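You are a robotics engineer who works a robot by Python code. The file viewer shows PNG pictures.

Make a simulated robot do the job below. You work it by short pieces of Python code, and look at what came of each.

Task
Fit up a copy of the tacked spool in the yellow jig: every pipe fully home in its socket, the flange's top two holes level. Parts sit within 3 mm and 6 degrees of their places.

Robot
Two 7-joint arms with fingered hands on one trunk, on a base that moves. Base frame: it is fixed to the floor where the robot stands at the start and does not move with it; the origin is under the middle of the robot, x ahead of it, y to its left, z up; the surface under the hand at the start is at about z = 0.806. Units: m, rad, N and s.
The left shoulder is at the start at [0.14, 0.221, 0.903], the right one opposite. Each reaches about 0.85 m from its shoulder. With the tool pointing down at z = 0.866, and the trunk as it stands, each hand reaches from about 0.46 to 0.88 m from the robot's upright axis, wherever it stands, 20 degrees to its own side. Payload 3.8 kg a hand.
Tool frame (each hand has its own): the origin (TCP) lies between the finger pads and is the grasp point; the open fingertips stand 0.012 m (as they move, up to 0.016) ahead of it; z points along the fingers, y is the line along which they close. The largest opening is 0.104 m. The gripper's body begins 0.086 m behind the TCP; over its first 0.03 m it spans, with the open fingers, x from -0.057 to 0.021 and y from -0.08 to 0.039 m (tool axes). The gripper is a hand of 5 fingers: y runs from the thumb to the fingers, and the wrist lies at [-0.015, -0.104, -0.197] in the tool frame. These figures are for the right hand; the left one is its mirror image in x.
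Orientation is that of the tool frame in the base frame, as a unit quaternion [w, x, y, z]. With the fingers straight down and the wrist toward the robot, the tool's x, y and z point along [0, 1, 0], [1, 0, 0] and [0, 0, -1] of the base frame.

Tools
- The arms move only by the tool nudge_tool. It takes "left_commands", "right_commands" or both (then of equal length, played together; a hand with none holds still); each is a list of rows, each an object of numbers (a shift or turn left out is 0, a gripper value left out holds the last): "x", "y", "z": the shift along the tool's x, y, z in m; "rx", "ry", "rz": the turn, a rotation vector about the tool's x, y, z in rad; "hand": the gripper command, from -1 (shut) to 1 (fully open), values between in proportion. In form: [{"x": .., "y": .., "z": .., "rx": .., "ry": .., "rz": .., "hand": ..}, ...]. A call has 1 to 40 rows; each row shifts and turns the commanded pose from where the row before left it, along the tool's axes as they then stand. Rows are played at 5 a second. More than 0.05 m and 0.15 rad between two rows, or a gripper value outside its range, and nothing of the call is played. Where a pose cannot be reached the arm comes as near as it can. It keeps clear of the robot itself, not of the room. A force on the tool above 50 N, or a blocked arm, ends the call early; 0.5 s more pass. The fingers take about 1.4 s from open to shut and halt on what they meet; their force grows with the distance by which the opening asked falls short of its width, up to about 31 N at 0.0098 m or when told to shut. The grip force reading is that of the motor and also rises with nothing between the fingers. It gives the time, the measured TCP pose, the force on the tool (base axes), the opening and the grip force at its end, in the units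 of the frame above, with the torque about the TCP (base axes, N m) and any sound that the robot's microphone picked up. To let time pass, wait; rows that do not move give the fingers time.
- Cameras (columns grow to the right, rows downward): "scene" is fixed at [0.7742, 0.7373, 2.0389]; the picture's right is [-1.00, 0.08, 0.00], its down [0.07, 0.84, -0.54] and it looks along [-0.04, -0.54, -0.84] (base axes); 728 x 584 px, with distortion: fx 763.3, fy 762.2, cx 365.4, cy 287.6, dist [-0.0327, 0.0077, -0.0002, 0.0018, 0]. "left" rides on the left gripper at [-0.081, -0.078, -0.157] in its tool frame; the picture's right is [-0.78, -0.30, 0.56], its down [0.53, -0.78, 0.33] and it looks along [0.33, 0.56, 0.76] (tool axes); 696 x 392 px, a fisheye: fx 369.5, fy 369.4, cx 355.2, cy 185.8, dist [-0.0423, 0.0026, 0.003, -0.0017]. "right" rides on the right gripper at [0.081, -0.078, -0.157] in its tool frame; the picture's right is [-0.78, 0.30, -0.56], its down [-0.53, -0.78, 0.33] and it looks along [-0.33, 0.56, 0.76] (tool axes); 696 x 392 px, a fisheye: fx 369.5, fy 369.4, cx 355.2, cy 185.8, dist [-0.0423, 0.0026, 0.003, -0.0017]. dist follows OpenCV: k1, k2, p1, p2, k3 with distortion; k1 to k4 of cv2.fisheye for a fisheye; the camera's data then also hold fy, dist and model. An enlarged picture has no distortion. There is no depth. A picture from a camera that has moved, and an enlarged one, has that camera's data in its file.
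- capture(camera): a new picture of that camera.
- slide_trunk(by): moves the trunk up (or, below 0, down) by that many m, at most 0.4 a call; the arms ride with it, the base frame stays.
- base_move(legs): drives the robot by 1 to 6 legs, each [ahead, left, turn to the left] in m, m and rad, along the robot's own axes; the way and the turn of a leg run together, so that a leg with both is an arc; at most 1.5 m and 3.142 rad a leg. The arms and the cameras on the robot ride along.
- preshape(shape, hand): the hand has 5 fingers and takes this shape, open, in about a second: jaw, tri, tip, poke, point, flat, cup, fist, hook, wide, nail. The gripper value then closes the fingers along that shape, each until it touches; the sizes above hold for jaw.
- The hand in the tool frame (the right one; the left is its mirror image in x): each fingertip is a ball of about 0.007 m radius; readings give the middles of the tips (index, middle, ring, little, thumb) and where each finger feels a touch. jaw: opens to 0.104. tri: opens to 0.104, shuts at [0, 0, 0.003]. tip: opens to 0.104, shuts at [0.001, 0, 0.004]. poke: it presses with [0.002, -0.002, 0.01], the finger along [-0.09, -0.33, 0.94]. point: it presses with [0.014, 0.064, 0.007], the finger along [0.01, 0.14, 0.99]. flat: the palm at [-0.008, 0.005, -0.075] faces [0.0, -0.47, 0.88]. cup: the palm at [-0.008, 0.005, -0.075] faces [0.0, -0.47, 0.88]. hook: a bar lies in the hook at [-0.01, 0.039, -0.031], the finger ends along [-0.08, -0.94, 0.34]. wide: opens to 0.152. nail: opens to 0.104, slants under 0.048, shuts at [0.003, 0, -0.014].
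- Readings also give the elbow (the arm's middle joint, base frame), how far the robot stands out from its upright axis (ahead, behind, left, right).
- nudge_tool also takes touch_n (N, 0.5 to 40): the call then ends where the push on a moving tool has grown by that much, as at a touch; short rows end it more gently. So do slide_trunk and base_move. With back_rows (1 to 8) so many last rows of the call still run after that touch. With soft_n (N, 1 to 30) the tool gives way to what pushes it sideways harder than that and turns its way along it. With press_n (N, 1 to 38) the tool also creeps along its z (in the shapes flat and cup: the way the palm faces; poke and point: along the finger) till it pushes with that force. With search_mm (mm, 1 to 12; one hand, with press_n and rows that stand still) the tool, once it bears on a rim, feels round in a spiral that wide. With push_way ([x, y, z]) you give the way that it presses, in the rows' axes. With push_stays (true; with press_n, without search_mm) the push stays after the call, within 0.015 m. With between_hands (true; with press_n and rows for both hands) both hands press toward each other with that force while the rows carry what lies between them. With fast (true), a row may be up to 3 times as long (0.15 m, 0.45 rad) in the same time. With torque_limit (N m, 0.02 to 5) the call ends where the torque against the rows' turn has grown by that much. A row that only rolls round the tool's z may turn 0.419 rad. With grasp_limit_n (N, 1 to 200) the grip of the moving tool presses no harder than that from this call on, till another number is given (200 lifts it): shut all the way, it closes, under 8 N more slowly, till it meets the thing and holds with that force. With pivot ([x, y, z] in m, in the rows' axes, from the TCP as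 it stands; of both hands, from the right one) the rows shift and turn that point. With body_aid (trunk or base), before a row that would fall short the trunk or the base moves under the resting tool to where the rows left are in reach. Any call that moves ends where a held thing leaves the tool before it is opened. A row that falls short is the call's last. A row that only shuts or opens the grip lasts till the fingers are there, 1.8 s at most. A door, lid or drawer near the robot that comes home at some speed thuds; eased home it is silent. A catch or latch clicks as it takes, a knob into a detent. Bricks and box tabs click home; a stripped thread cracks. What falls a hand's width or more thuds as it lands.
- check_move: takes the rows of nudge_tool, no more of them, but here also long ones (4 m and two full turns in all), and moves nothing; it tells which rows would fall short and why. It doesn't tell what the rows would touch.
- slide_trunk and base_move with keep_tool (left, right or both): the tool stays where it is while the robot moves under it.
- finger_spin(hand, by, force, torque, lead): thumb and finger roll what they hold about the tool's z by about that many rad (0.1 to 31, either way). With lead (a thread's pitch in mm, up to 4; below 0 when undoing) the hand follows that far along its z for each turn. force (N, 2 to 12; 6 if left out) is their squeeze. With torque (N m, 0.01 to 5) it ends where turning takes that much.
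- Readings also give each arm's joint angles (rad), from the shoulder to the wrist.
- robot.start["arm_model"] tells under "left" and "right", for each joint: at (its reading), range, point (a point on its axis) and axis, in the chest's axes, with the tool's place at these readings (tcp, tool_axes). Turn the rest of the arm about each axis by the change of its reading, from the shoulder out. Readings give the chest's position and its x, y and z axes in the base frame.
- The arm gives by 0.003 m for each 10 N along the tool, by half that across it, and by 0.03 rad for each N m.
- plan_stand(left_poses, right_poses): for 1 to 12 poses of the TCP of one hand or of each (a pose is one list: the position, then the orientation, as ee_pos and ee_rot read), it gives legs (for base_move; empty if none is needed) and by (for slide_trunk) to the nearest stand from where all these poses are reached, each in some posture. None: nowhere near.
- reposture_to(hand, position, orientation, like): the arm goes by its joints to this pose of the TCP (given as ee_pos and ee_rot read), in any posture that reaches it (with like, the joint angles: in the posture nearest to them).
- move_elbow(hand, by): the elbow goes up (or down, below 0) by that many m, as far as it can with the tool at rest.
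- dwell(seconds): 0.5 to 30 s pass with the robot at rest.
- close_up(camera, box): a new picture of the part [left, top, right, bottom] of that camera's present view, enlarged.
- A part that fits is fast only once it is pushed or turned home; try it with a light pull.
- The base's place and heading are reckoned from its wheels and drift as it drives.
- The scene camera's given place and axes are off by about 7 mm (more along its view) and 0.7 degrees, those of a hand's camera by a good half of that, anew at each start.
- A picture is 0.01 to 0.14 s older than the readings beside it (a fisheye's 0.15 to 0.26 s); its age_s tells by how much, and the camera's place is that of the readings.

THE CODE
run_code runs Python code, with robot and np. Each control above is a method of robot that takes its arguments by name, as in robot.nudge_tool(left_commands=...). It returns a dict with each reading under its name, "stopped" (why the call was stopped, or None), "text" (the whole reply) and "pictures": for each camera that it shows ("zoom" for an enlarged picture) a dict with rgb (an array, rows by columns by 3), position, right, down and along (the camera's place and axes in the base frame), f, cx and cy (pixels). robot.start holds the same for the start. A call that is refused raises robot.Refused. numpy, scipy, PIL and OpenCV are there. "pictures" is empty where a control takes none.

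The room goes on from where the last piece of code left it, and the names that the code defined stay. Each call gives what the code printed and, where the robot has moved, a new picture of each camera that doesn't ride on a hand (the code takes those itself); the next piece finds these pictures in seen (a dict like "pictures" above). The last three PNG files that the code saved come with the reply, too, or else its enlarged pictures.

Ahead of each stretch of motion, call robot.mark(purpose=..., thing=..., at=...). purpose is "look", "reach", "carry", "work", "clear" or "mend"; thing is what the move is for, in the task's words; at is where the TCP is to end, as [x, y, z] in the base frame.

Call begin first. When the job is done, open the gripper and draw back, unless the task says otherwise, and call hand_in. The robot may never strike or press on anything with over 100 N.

Request:
begin()

```text
The code runs in /workdir/runs/start0.
t: 0.0
left_ee_pos: [0.4591, 0.2546, 1.097]
left_ee_rot: [0.0, 0.707, 0.707, 0.0]
left_ft_force: [-1.2, 0.2, 0.3]
left_moment: [-0.01, 0.02, -0.05]
left_opening: 0.1035
left_gripper_force: 0.0
left_shape: jaw
left_fingertips: [[-0.0063, 0.0578, 0.0032], [0.0111, 0.0591, 0.0034], [0.0279, 0.0606, -0.0003], [0.0434, 0.057, -0.0192], [-0.0004, -0.0594, 0.002]]
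left_joint angles: [2.864, 1.011, -1.25, 1.73, 1.745, -2.011, 0.773]
left_elbow: [0.258, 0.4535, 1.0421]
right_ee_pos: [0.5269, -0.2221, 1.1044]
right_ee_rot: [-0.001, 0.707, 0.707, -0.001]
right_ft_force: [0.1, 0.7, -1.1]
right_moment: [-0.02, -0.03, -0.01]
right_opening: 0.1036
right_gripper_force: 0.0
right_shape: jaw
right_fingertips: [[0.0055, 0.0588, 0.0026], [-0.0106, 0.059, 0.0045], [-0.0273, 0.0589, -0.0003], [-0.0426, 0.0566, -0.0187], [-0.0006, -0.0592, 0.0018]]
right_joint angles: [2.688, 0.798, -1.124, 1.532, -1.595, 2.011, -2.416]
right_elbow: [0.3099, -0.4108, 1.0462]
trunk travel left (down, up): [-0.025, 0.431]
robot x, y, heading: [-0.0036, 0.0018, 0.002]
stands out: [0.602, 0.316, 0.527, 0.488]
chest position: [0.1045, 0.0003, 0.9206]
chest axes: [[0.8861, 0.0, -0.4635], [0.0, 1.0, 0.0], [0.4635, 0.0, 0.8861]]
at 0 s; pictures: scene
```

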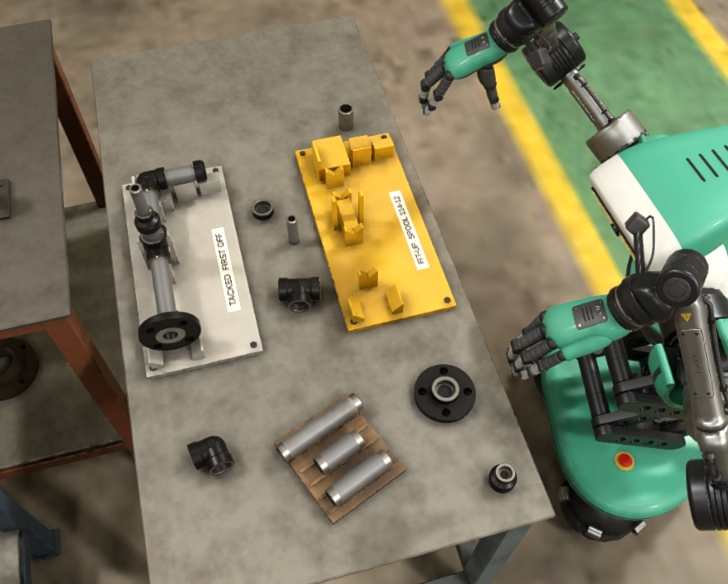

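```python
from PIL import Image
import cv2, json
print(robot.start.keys())
def save(p,name):
    Image.fromarray(p['rgb'].astype(np.uint8)).save(name)
Z={}
for nm,box in dict(ref=[100,140,290,390],jig=[270,90,470,340],parts=[170,350,530,540]).items():
    r=robot.close_up(camera='scene',box=box)
    Z[nm]=r['pictures']['zoom']
    print(r['text'], Z[nm]['rgb'].shape, {k:v for k,v in Z[nm].items() if k!='rgb'})
    save(Z[nm],nm+'.png')
print(robot.start['arm_model'])
```

```text
dict_keys(['stopped', 'text', 't', 'left_ee_pos', 'left_ee_rot', 'left_ft_force', 'left_moment', 'left_opening', 'left_gripper_force', 'left_shape', 'left_fingertips', 'left_joint angles', 'left_elbow', 'right_ee_pos', 'right_ee_rot', 'right_ft_force', 'right_moment', 'right_opening', 'right_gripper_force', 'right_shape', 'right_fingertips', 'right_joint angles', 'right_elbow', 'trunk travel left (down, up)', 'robot x, y, heading', 'stands out', 'chest position', 'chest axes', 'pictures', 'arm_model'])
2.31 times; it has an f, cx and cy of its own (581, 728, 3) {'position': array([0.7742, 0.7373, 2.0389]), 'right': array([-0.9967,  0.081 ,  0.    ]), 'down': array([ 0.0681,  0.8388, -0.5401]), 'along': array([-0.0437, -0.5383, -0.8416]), 'f': 1760.9, 'cx': 759.3, 'cy': 343.1, 'age_s': 0.038}
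2.31 times; it has an f, cx and cy of its own (581, 728, 3) {'position': array([0.7742, 0.7373, 2.0389]), 'right': array([-0.9967,  0.081 ,  0.    ]), 'down': array([ 0.0681,  0.8388, -0.5401]), 'along': array([-0.0437, -0.5383, -0.8416]), 'f': 1766.7, 'cx': 353.6, 'cy': 459.3, 'age_s': 0.038}
2.01 times; it has an f, cx and cy of its own (581, 728, 3) {'position': array([0.7742, 0.7373, 2.0389]), 'right': array([-0.9967,  0.081 ,  0.    ]), 'down': array([ 0.0681,  0.8388, -0.5401]), 'along': array([-0.0437, -0.5383, -0.8416]), 'f': 1535.2, 'cx': 395.9, 'cy': -28.0, 'age_s': 0.038}
{'left': {'at': [2.86496, 1.01037, -1.25, 1.72892, 1.7455, -2.0101, 0.77248], 'range': [[-1.15192, 2.96706], [-0.40143, 2.56563], [-2.56563, 2.56563], [0.03491, 2.51327], [-2.86234, 2.86234], [-2.00713, 2.00713], [-3.00197, 3.00197]], 'point': [[0.0396, 0.1521, 0.0001], [0.0396, 0.2211, 0.0001], [0.0523, 0.2953, 0.0449], [0.0794, 0.4535, 0.1749], [0.0722, 0.4096, 0.2744], [0.0486, 0.2688, 0.4457], [0.0982, 0.2688, 0.4221]], 'axis': [[0.0, -1.0, 0.0], [-0.9621, 0.0, 0.2728], [-0.145, -0.847, -0.5114], [0.9859, -0.1676, -0.002], [0.1058, 0.6315, -0.7681], [-0.2994, -0.7164, -0.6302], [-0.9032, -0.0001, 0.4292]], 'slides': [False, False, False, False, False, False, False], 'tcp': [0.2325, 0.2538, 0.3193], 'tool_axes': [[-0.0002, 1.0, -0.0003], [0.8863, 0.0003, 0.4631], [0.4631, -0.0002, -0.8863]]}, 'right': {'at': [2.68833, 0.79814, -1.12434, 1.53205, -1.59593, 2.00992, -2.41484], 'range': [[-1.15192, 2.96706], [-0.40143, 2.56563], [-2.56563, 2.56563], [0.03491, 2.51327], [-2.86234, 2.86234], [-2.00713, 2.00713], [-3.00197, 3.00197]], 'point': [[0.0396, -0.1521, 0.0001], [0.0396, -0.2211, 0.0001], [0.0663, -0.2839, 0.0551], [0.1256, -0.4116, 0.2062], [0.1249, -0.3704, 0.3071], [0.104, -0.2363, 0.4841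], [0.1537, -0.2362, 0.4605]], 'axis': [[0.0, -1.0, 0.0], [0.8992, 0.0, -0.4375], [0.3054, -0.7161, 0.6276], [-0.9463, -0.3014, 0.1166], [-0.0938, 0.6014, 0.7934], [-0.2853, 0.7473, -0.6001], [0.9032, 0.0002, -0.4292]], 'slides': [False, False, False, False, False, False, False], 'tcp': [0.2879, -0.2212, 0.3576], 'tool_axes': [[-0.0002, 1.0, 0.0], [0.8864, 0.0001, 0.463], [0.463, 0.0001, -0.8864]]}}
at 0 s; pictures: ref.png, jig.png, parts.png
```

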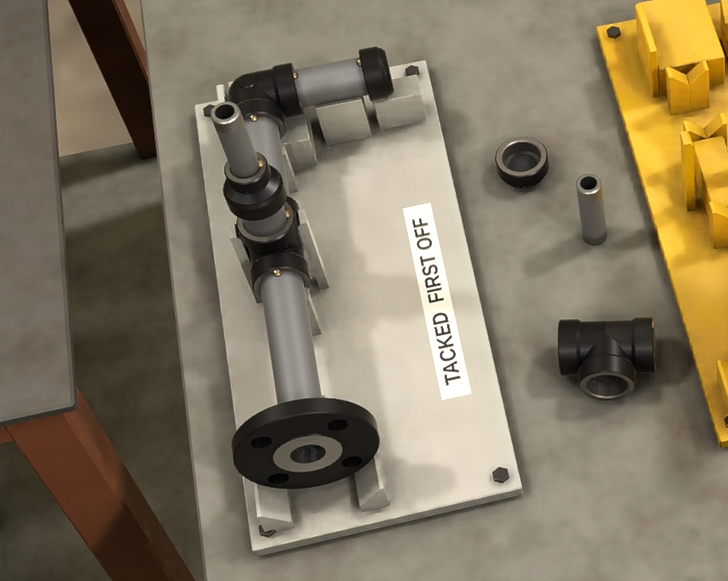

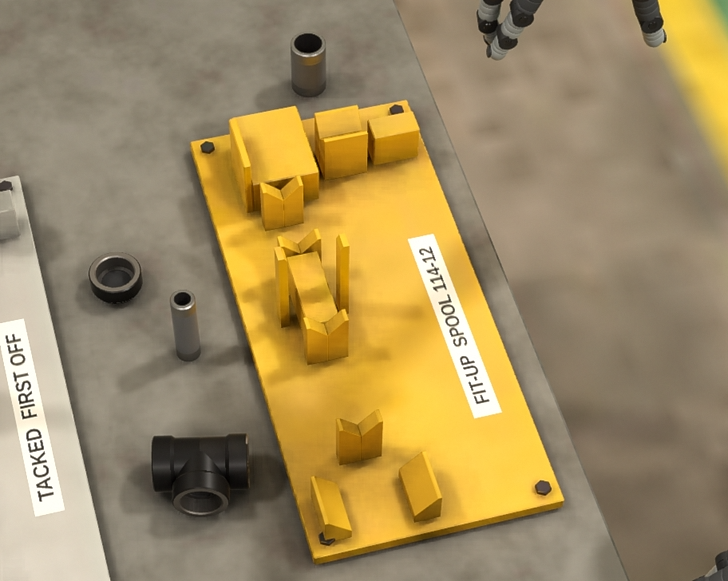

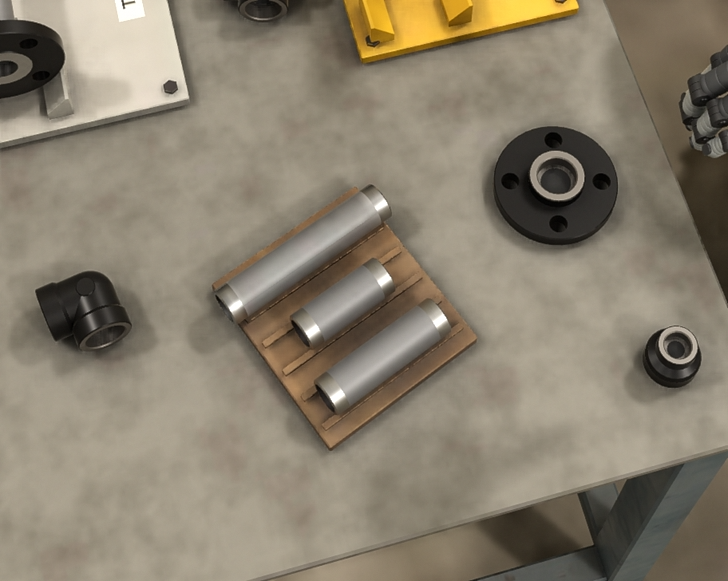

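```python
def cu(nm,box,cam='scene'):
    r=robot.close_up(camera=cam,box=box)
    Z[nm]=r['pictures']['zoom']
    print(nm,r['text'][:60], Z[nm]['rgb'].shape, {k:v for k,v in Z[nm].items() if k in('f','cx','cy')})
    save(Z[nm],nm+'.png')
    return Z[nm]
cu('ref1',[110,150,230,246]);cu('ref2',[100,205,220,301]);cu('ref3',[115,285,235,381])
```

```text
ref1 6.00 times; it has an f, cx and cy of its own (581, 728, 3) {'f': 4578.1, 'cx': 1541.7, 'cy': 831.4}
ref2 6.00 times; it has an f, cx and cy of its own (581, 728, 3) {'f': 4581.2, 'cx': 1602.7, 'cy': 499.7}
ref3 6.00 times; it has an f, cx and cy of its own (581, 728, 3) {'f': 4581.2, 'cx': 1511.9, 'cy': 16.1}
at 0 s; pictures: ref1.png, ref2.png, ref3.png
```

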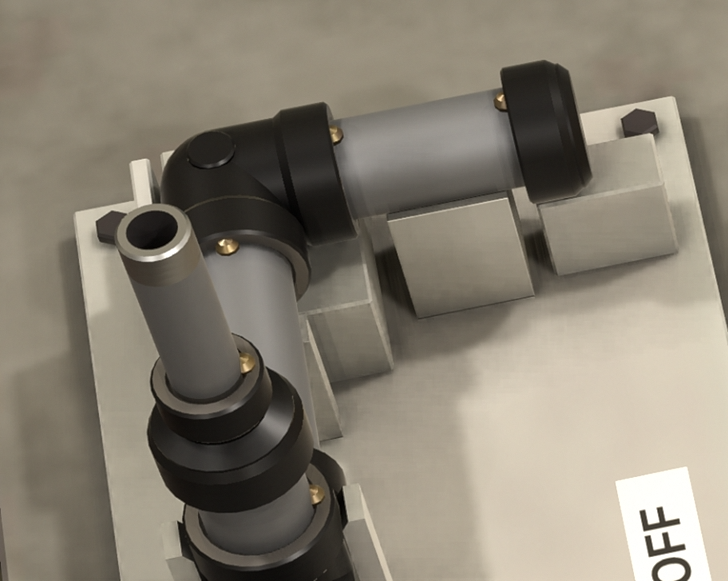

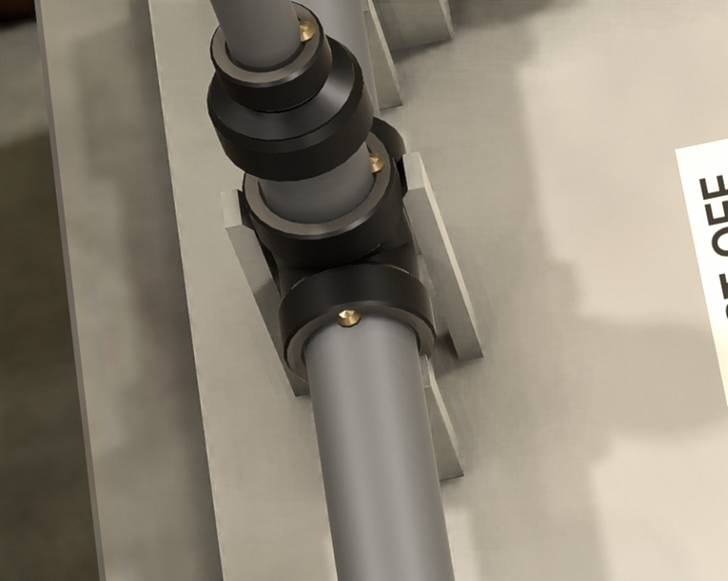

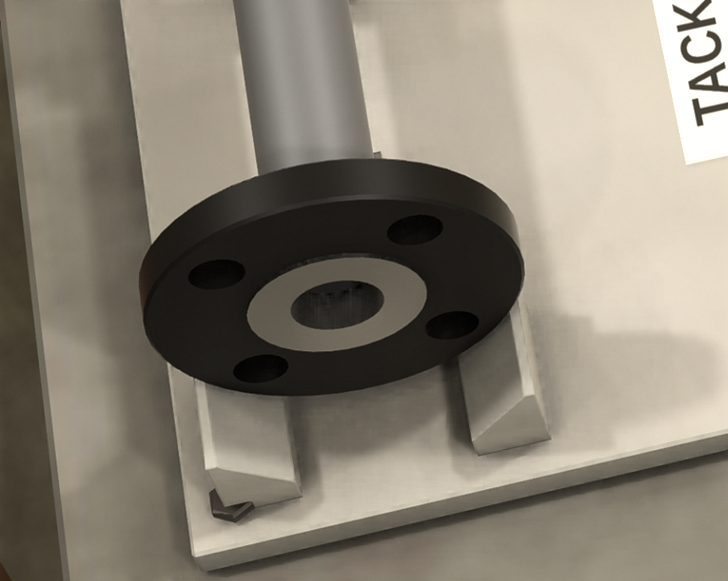

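```python
cu('jig1',[285,98,405,194]);cu('jig2',[285,165,405,261]);cu('jig3',[325,245,460,341])
```

```text
jig1 6.02 times; it has an f, cx and cy of its own (581, 728, 3) {'f': 4592.5, 'cx': 487.5, 'cy': 1145.1}
jig2 6.03 times; it has an f, cx and cy of its own (581, 728, 3) {'f': 4604.4, 'cx': 487.6, 'cy': 741.6}
jig3 5.39 times; it has an f, cx and cy of its own (581, 728, 3) {'f': 4115.5, 'cx': 217.9, 'cy': 261.3}
at 0 s; pictures: jig1.png, jig2.png, jig3.png
```

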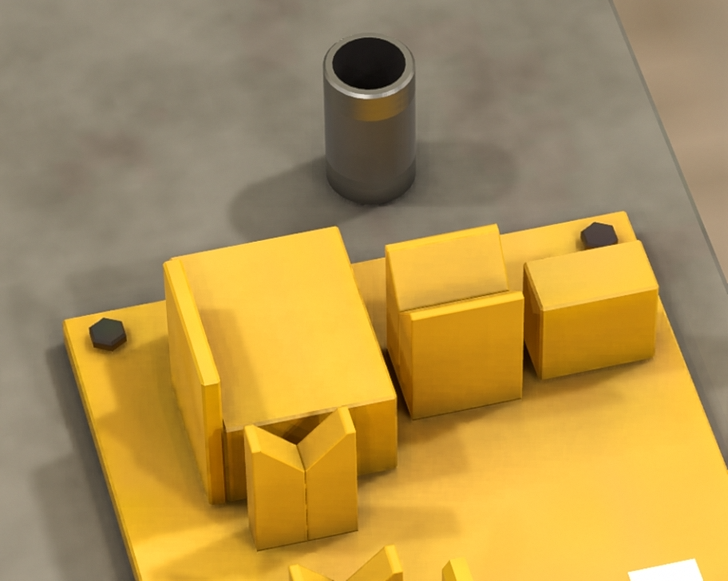

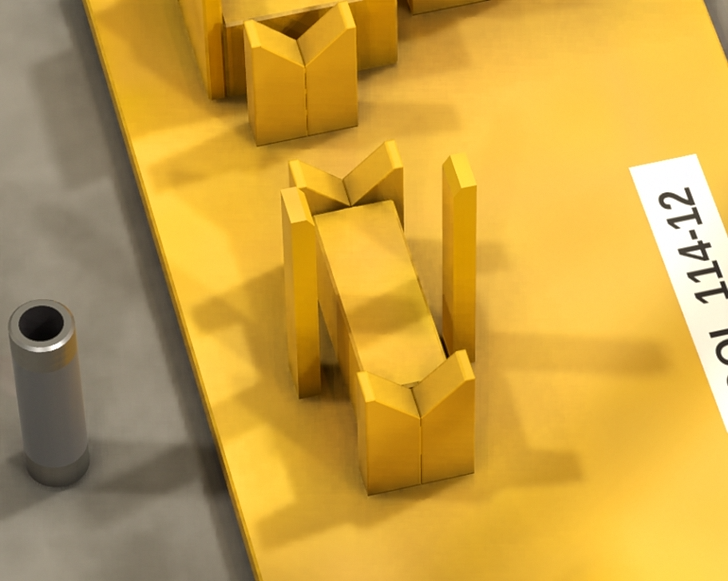

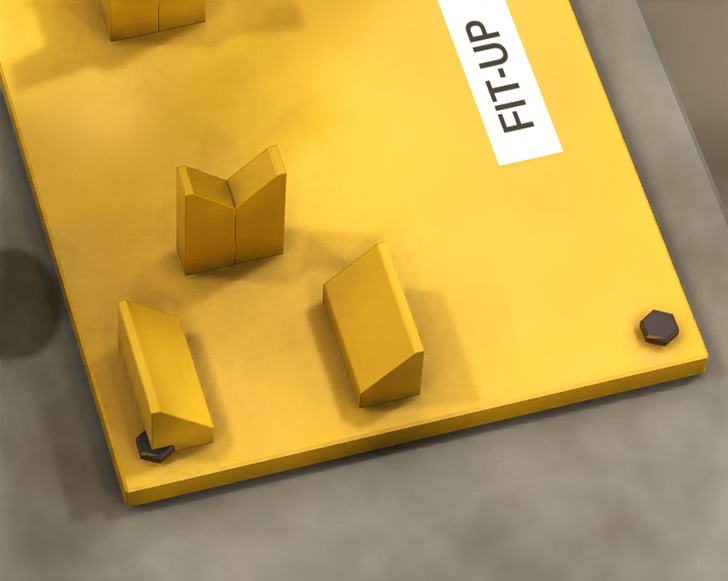

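```python
cu('p1',[225,190,375,320]);cu('p2',[262,385,422,525]);cu('p3',[400,355,550,505])
```

```text
p1 4.45 times; it has an f, cx and cy of its own (581, 728, 3) {'f': 3400.4, 'cx': 656.1, 'cy': 436.1}
p2 4.12 times; it has an f, cx and cy of its own (581, 728, 3) {'f': 3141.9, 'cx': 461.3, 'cy': -401.8}
p3 3.85 times; it has an f, cx and cy of its own (581, 728, 3) {'f': 2937.6, 'cx': -58.9, 'cy': -260.1}
at 0 s; pictures: p1.png, p2.png, p3.png
```

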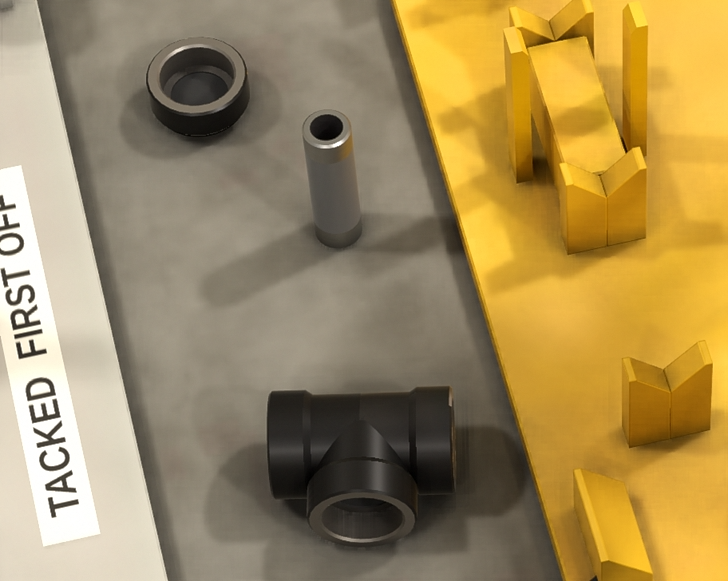

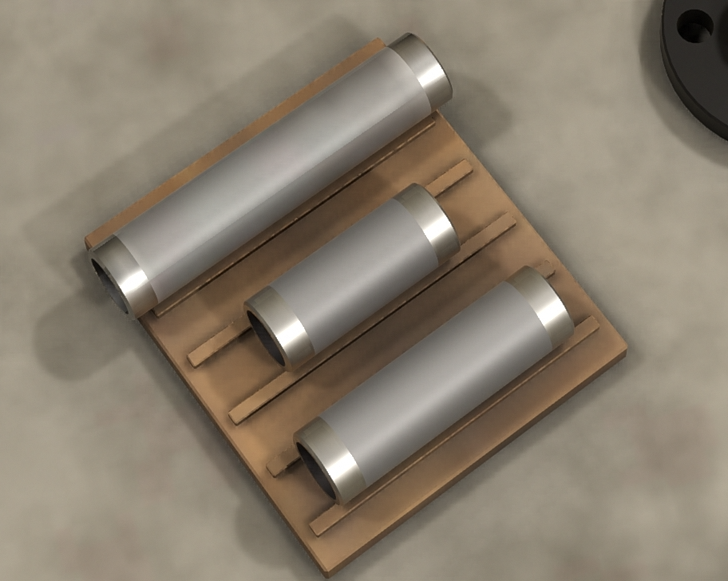

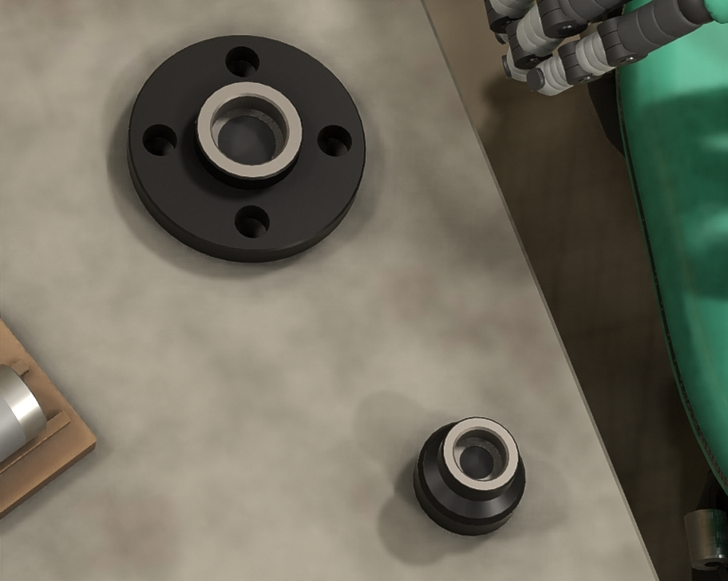

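```python
def cap(nm,cam):
    r=robot.capture(camera=cam)
    Z[nm]=r['pictures'][cam]
    save(Z[nm],nm+'.png')
    return Z[nm]
for c in ['left','right']:
    p=cap(c+'0',c); print({k:v for k,v in p.items() if k!='rgb'})
p=robot.start['pictures']['scene'];Z['s0']=p;print({k:v for k,v in p.items() if k!='rgb'})
```

```text
{'position': array([0.3814, 0.1723, 1.2535]), 'right': array([-0.2974, -0.776 , -0.5561]), 'down': array([-0.7765,  0.5355, -0.3321]), 'along': array([ 0.5555,  0.333 , -0.7619]), 'f': 369.5, 'cx': 355.2, 'cy': 185.8, 'fy': 369.4, 'dist': array([-0.0423,  0.0026,  0.003 , -0.0017]), 'model': 'fisheye', 'age_s': 0.189}
{'position': array([ 0.4487, -0.1396,  1.2611]), 'right': array([ 0.2959, -0.7765,  0.5564]), 'down': array([-0.7768, -0.5346, -0.333 ]), 'along': array([ 0.5559, -0.3336, -0.7614]), 'f': 369.5, 'cx': 355.2, 'cy': 185.8, 'fy': 369.4, 'dist': array([-0.0423,  0.0026,  0.003 , -0.0017]), 'model': 'fisheye', 'age_s': 0.193}
{'position': array([0.7742, 0.7373, 2.0389]), 'right': array([-0.9967,  0.081 ,  0.    ]), 'down': array([ 0.0681,  0.8388, -0.5401]), 'along': array([-0.0437, -0.5383, -0.8416]), 'f': 763.3, 'cx': 365.4, 'cy': 287.6, 'fy': 762.2, 'dist': array([-0.0327,  0.0077, -0.0002,  0.0018,  0.    ]), 'model': 'radial', 'age_s': 0.038}
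at 0 s; pictures: left0.png, right0.png
```

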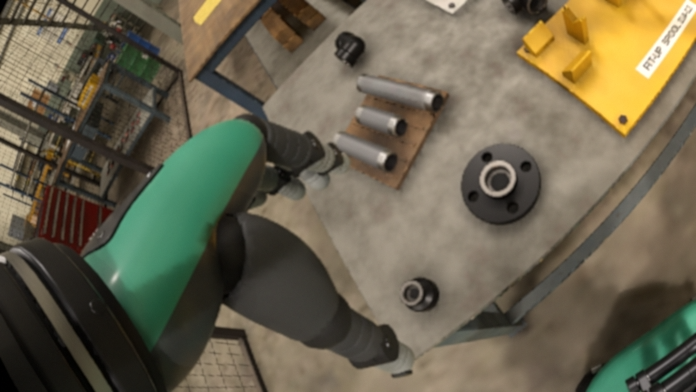

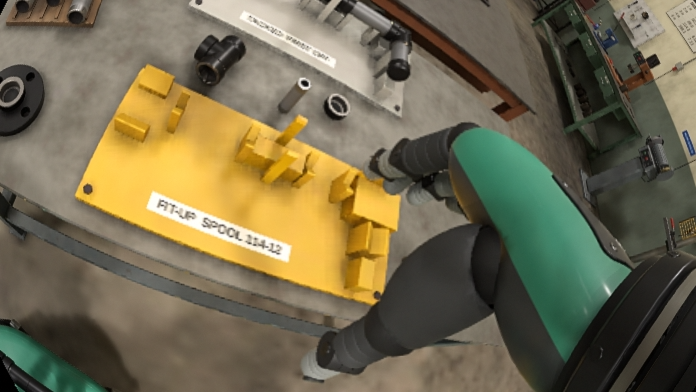

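```python
def cu(nm,box,cam='scene'):
    r=robot.close_up(camera=cam,box=box)
    Z[nm]=r['pictures']['zoom']
    print(nm,r['text'][:12], Z[nm]['rgb'].shape, {k:v for k,v in Z[nm].items() if k not in('rgb',)})
    save(Z[nm],nm+'.png')
    return Z[nm]
cu('r1',[220,70,420,220],'right');cu('r2',[60,20,260,220],'right');cu('r3',[290,0,430,110],'right')
```

```text
r1 3.21 times;  (696, 696, 3) {'position': array([ 0.4487, -0.1396,  1.2611]), 'right': array([ 0.2959, -0.7765,  0.5564]), 'down': array([-0.7768, -0.5346, -0.333 ]), 'along': array([ 0.5559, -0.3336, -0.7614]), 'f': 1187.4, 'cx': 476.8, 'cy': 494.0, 'age_s': 0.193}
r2 1.98 times;  (696, 696, 3) {'position': array([ 0.4487, -0.1396,  1.2611]), 'right': array([ 0.2959, -0.7765,  0.5564]), 'down': array([-0.7768, -0.5346, -0.333 ]), 'along': array([ 0.5559, -0.3336, -0.7614]), 'f': 730.4, 'cx': 889.4, 'cy': 551.9, 'age_s': 0.193}
r3 4.41 times;  (696, 696, 3) {'position': array([ 0.4487, -0.1396,  1.2611]), 'right': array([ 0.2959, -0.7765,  0.5564]), 'down': array([-0.7768, -0.5346, -0.333 ]), 'along': array([ 0.5559, -0.3336, -0.7614]), 'f': 1631.2, 'cx': 323.4, 'cy': 980.8, 'age_s': 0.193}
at 0 s; pictures: r1.png, r2.png, r3.png
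```

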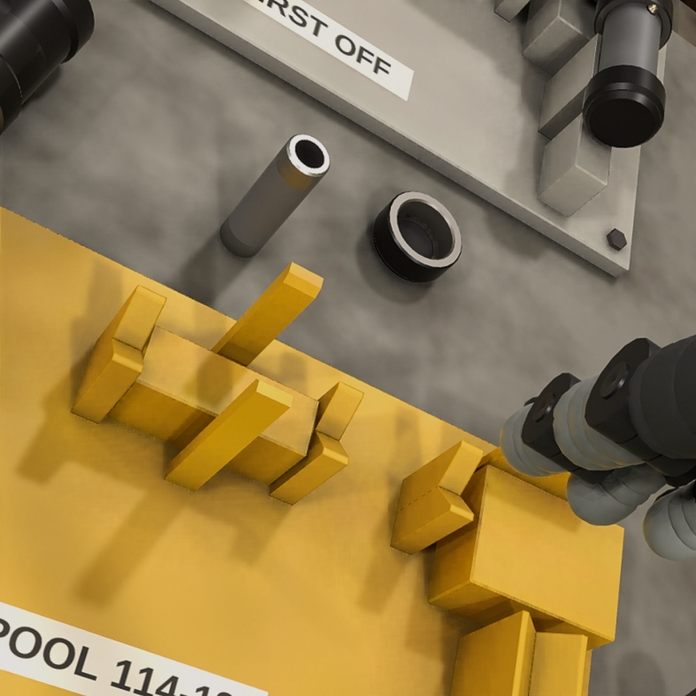

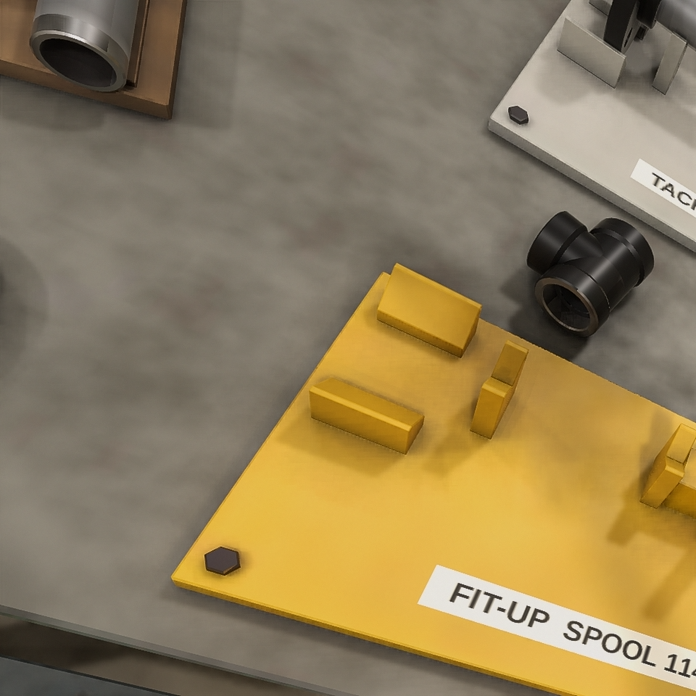

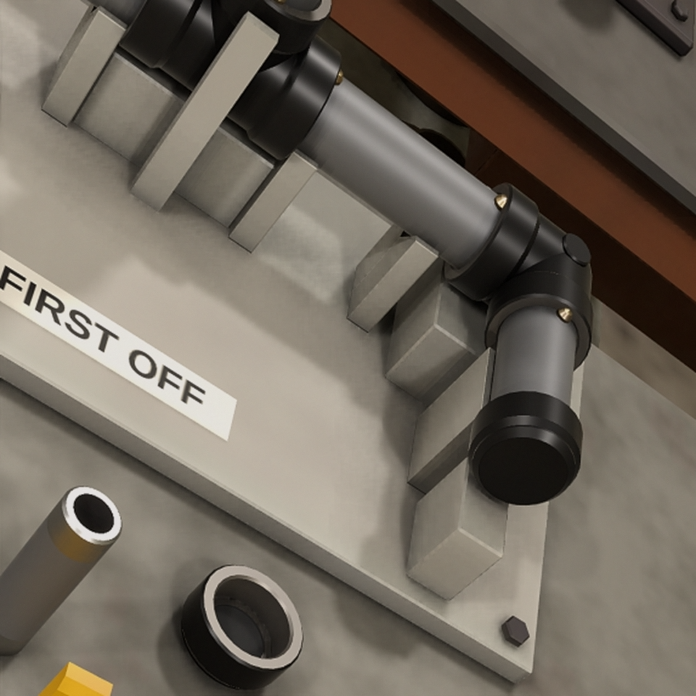

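```python
from scipy.spatial.transform import Rotation as Rot, Slerp
from scipy.optimize import least_squares
np.set_printoptions(precision=4,suppress=True,linewidth=160)
def camR(p):
    M=np.array([p['right'],p['down'],p['along']]).T
    U,_,V=np.linalg.svd(M); return U@V
def pix2cam(p,u,v):
    f=p['f'];fy=p.get('fy',f)
    K=np.array([[f,0,p['cx']],[0,fy,p['cy']],[0,0,1.]])
    pt=np.array([[[u,v]]],float)
    m=p.get('model')
    if m=='fisheye': x,y=cv2.fisheye.undistortPoints(pt,K,np.array(p['dist'],float))[0,0]
    elif m=='radial': x,y=cv2.undistortPoints(pt,K,np.array(p['dist'],float))[0,0]
    else: x,y=(u-p['cx'])/f,(v-p['cy'])/fy
    d=np.array([x,y,1.]);return d/np.linalg.norm(d)
def ray(p,u,v):
    if isinstance(p,str): p=Z[p]
    return np.array(p['position'],float),camR(p)@pix2cam(p,u,v)
def onz(p,u,v,z):
    o,d=ray(p,u,v);return o+d*(z-o[2])/d[2]
def tri(obs):
    A=np.zeros((3,3));b=np.zeros(3);rs=[ray(*o) for o in obs]
    for o,d in rs:
        M=np.eye(3)-np.outer(d,d);A+=M;b+=M@o
    X=np.linalg.solve(A,b)
    return X,[round(1000*np.linalg.norm(np.cross(X-o,d)),1) for o,d in rs]
for nm,obs in dict(bolt=[('jig3',659,326),('r2',222,560)],
  small_top=[('jig2',42,324),('r1',308,155)],cap_top=[('p1',197,76),('r1',425,229)],
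  refbolt=[('ref1',640,121),('r3',516,630)],
  plate=[('jig3',707,357),('r2',172,577)],
  flange=[('p3',249,130),('left0',497,178)],red=[('p3',481,453),('left0',414,293)],
  flangeR=[('right0',9,92),('left0',497,178)],boltL=[('r2',222,560),('left0',623,119)],
  ).items(): print(nm,*tri(obs))
cu('l1',[320,20,460,200],'left');cu('l2',[380,130,560,330],'left');cu('l3',[490,0,696,150],'left')
```

```text
bolt [ 0.5526 -0.0094  0.806 ] [np.float64(5.3), np.float64(5.3)]
small_top [ 0.8413 -0.1793  0.8667] [np.float64(3.3), np.float64(3.3)]
cap_top [ 0.9033 -0.256   0.8131] [np.float64(3.3), np.float64(3.3)]
refbolt [ 1.0032 -0.369   0.8082] [np.float64(4.1), np.float64(4.1)]
plate [0.5367 0.0017 0.8013] [np.float64(5.2), np.float64(5.2)]
flange [0.5866 0.1744 0.8092] [np.float64(0.5), np.float64(0.5)]
red [0.5076 0.3377 0.8179] [np.float64(3.1), np.float64(3.1)]
flangeR [0.5731 0.1743 0.8339] [np.float64(1.6), np.float64(1.6)]
boltL [ 0.5449 -0.012   0.8227] [np.float64(0.9), np.float64(0.9)]
l1 3.47 times;  (696, 696, 3) {'position': array([0.3814, 0.1723, 1.2535]), 'right': array([-0.2974, -0.776 , -0.5561]), 'down': array([-0.7765,  0.5355, -0.3321]), 'along': array([ 0.5555,  0.333 , -0.7619]), 'f': 1281.1, 'cx': 210.5, 'cy': 644.9, 'age_s': 0.189}
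l2 2.90 times;  (696, 696, 3) {'position': array([0.3814, 0.1723, 1.2535]), 'right': array([-0.2974, -0.776 , -0.5561]), 'down': array([-0.7765,  0.5355, -0.3321]), 'along': array([ 0.5555,  0.333 , -0.7619]), 'f': 1071.4, 'cx': -50.7, 'cy': 185.6, 'age_s': 0.189}
l3 1.40 times;  (696, 696, 3) {'position': array([0.3814, 0.1723, 1.2535]), 'right': array([-0.2974, -0.776 , -0.5561]), 'down': array([-0.7765,  0.5355, -0.3321]), 'along': array([ 0.5555,  0.333 , -0.7619]), 'f': 518.1, 'cx': -199.9, 'cy': 618.6, 'age_s': 0.189}
at 0 s; pictures: l1.png, l2.png, l3.png
```

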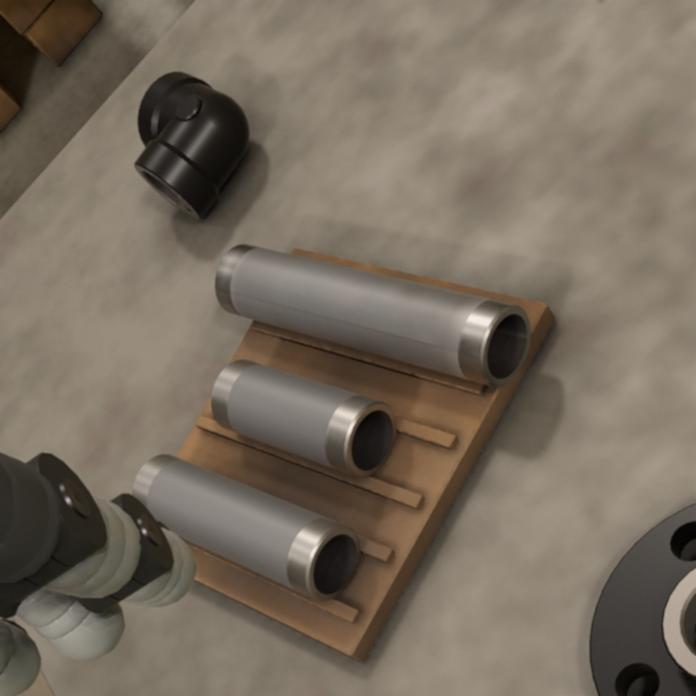

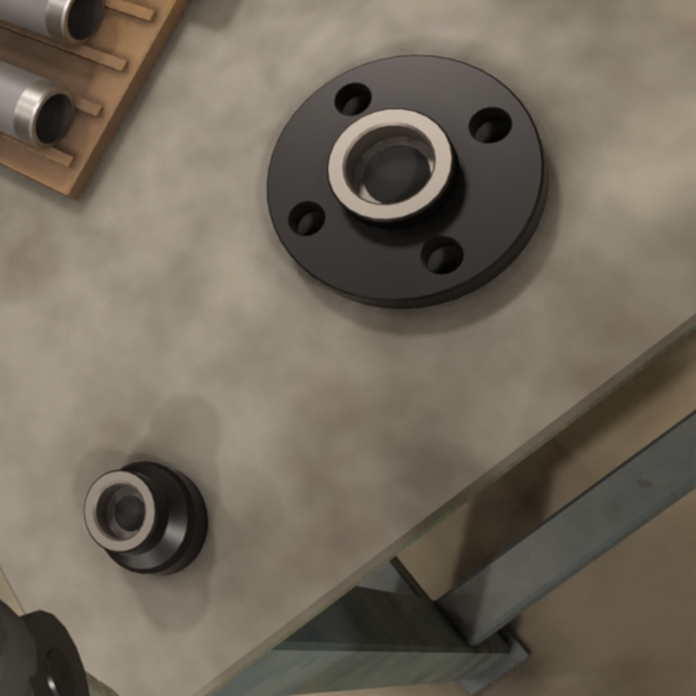

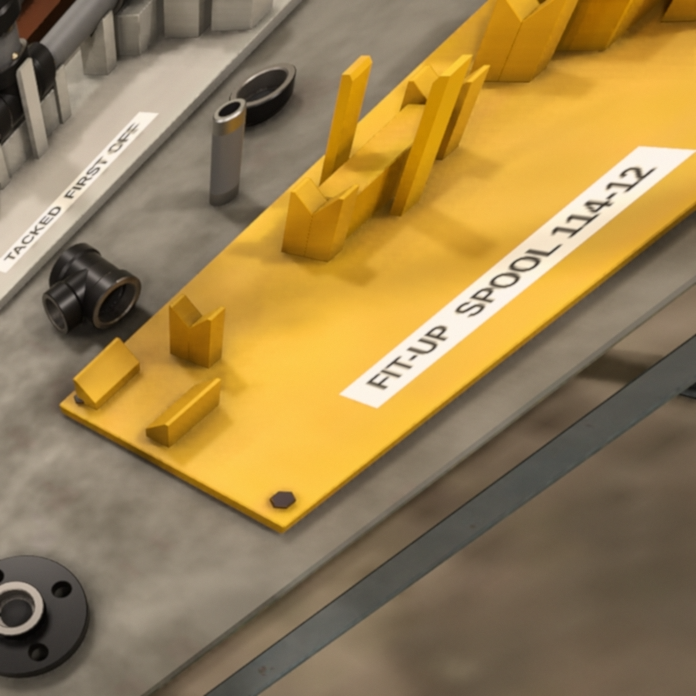

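```python
def cu(nm,box,cam='scene'):
    r=robot.close_up(camera=cam,box=box)
    Z[nm]=r['pictures']['zoom'];Z[nm]['cam']=cam
    print(nm,r['text'][:12], Z[nm]['rgb'].shape, {k:v for k,v in Z[nm].items() if k in('f','cx','cy')})
    save(Z[nm],nm+'.png')
    return Z[nm]
cu('r4',[225,100,335,200],'right');cu('r5',[310,165,420,310],'right');cu('r6',[105,55,205,150],'right')
```

```text
r4 5.83 times;  (696, 696, 3) {'f': 2154.7, 'cx': 814.3, 'cy': 573.1}
r5 4.56 times;  (696, 696, 3) {'f': 1686.0, 'cx': 300.0, 'cy': 96.3}
r6 4.22 times;  (696, 696, 3) {'f': 1557.8, 'cx': 1374.5, 'cy': 788.1}
at 0 s; pictures: r4.png, r5.png, r6.png
```

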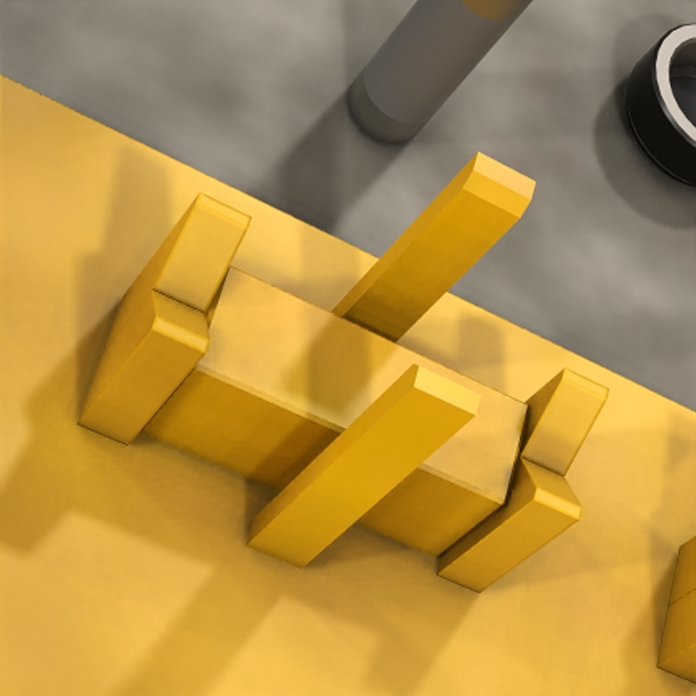

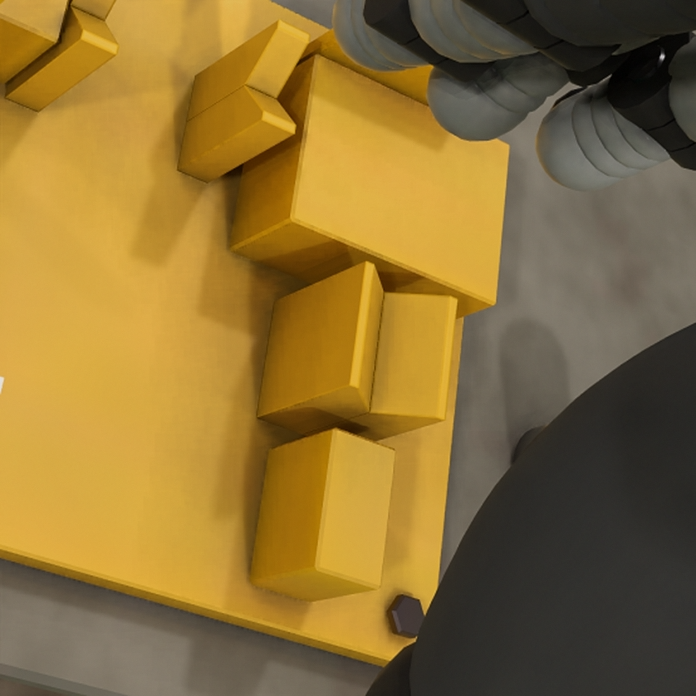

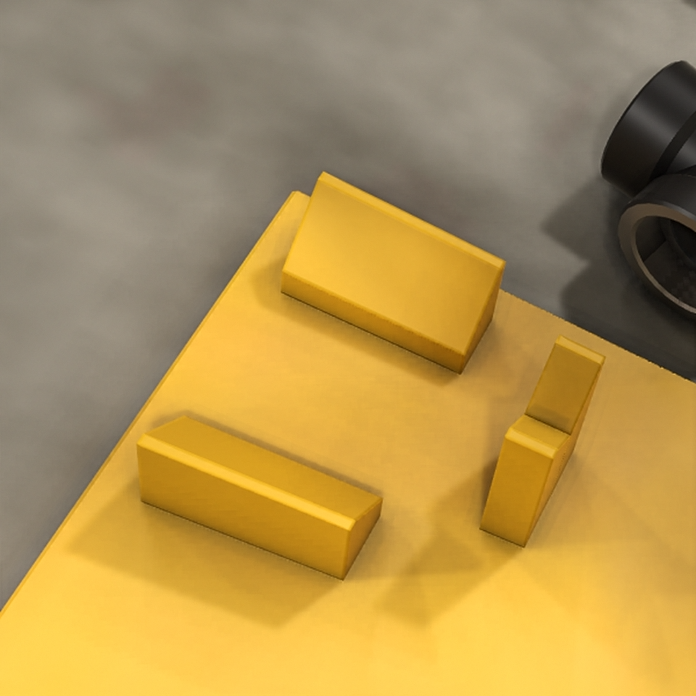

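```python
cu('r7',[185,22,260,97],'right');cu('p4',[150,405,270,501]);cu('l4',[325,22,385,75],'left')
```

```text
r7 6.78 times;  (696, 696, 3) {'f': 2504.6, 'cx': 1372.9, 'cy': 1324.7}
p4 5.98 times;  (581, 728, 3) {'f': 4561.0, 'cx': 1297.7, 'cy': -704.0}
l4 7.03 times;  (696, 696, 3) {'f': 2596.4, 'cx': 349.0, 'cy': 1375.0}
at 0 s; pictures: r7.png, p4.png, l4.png
```

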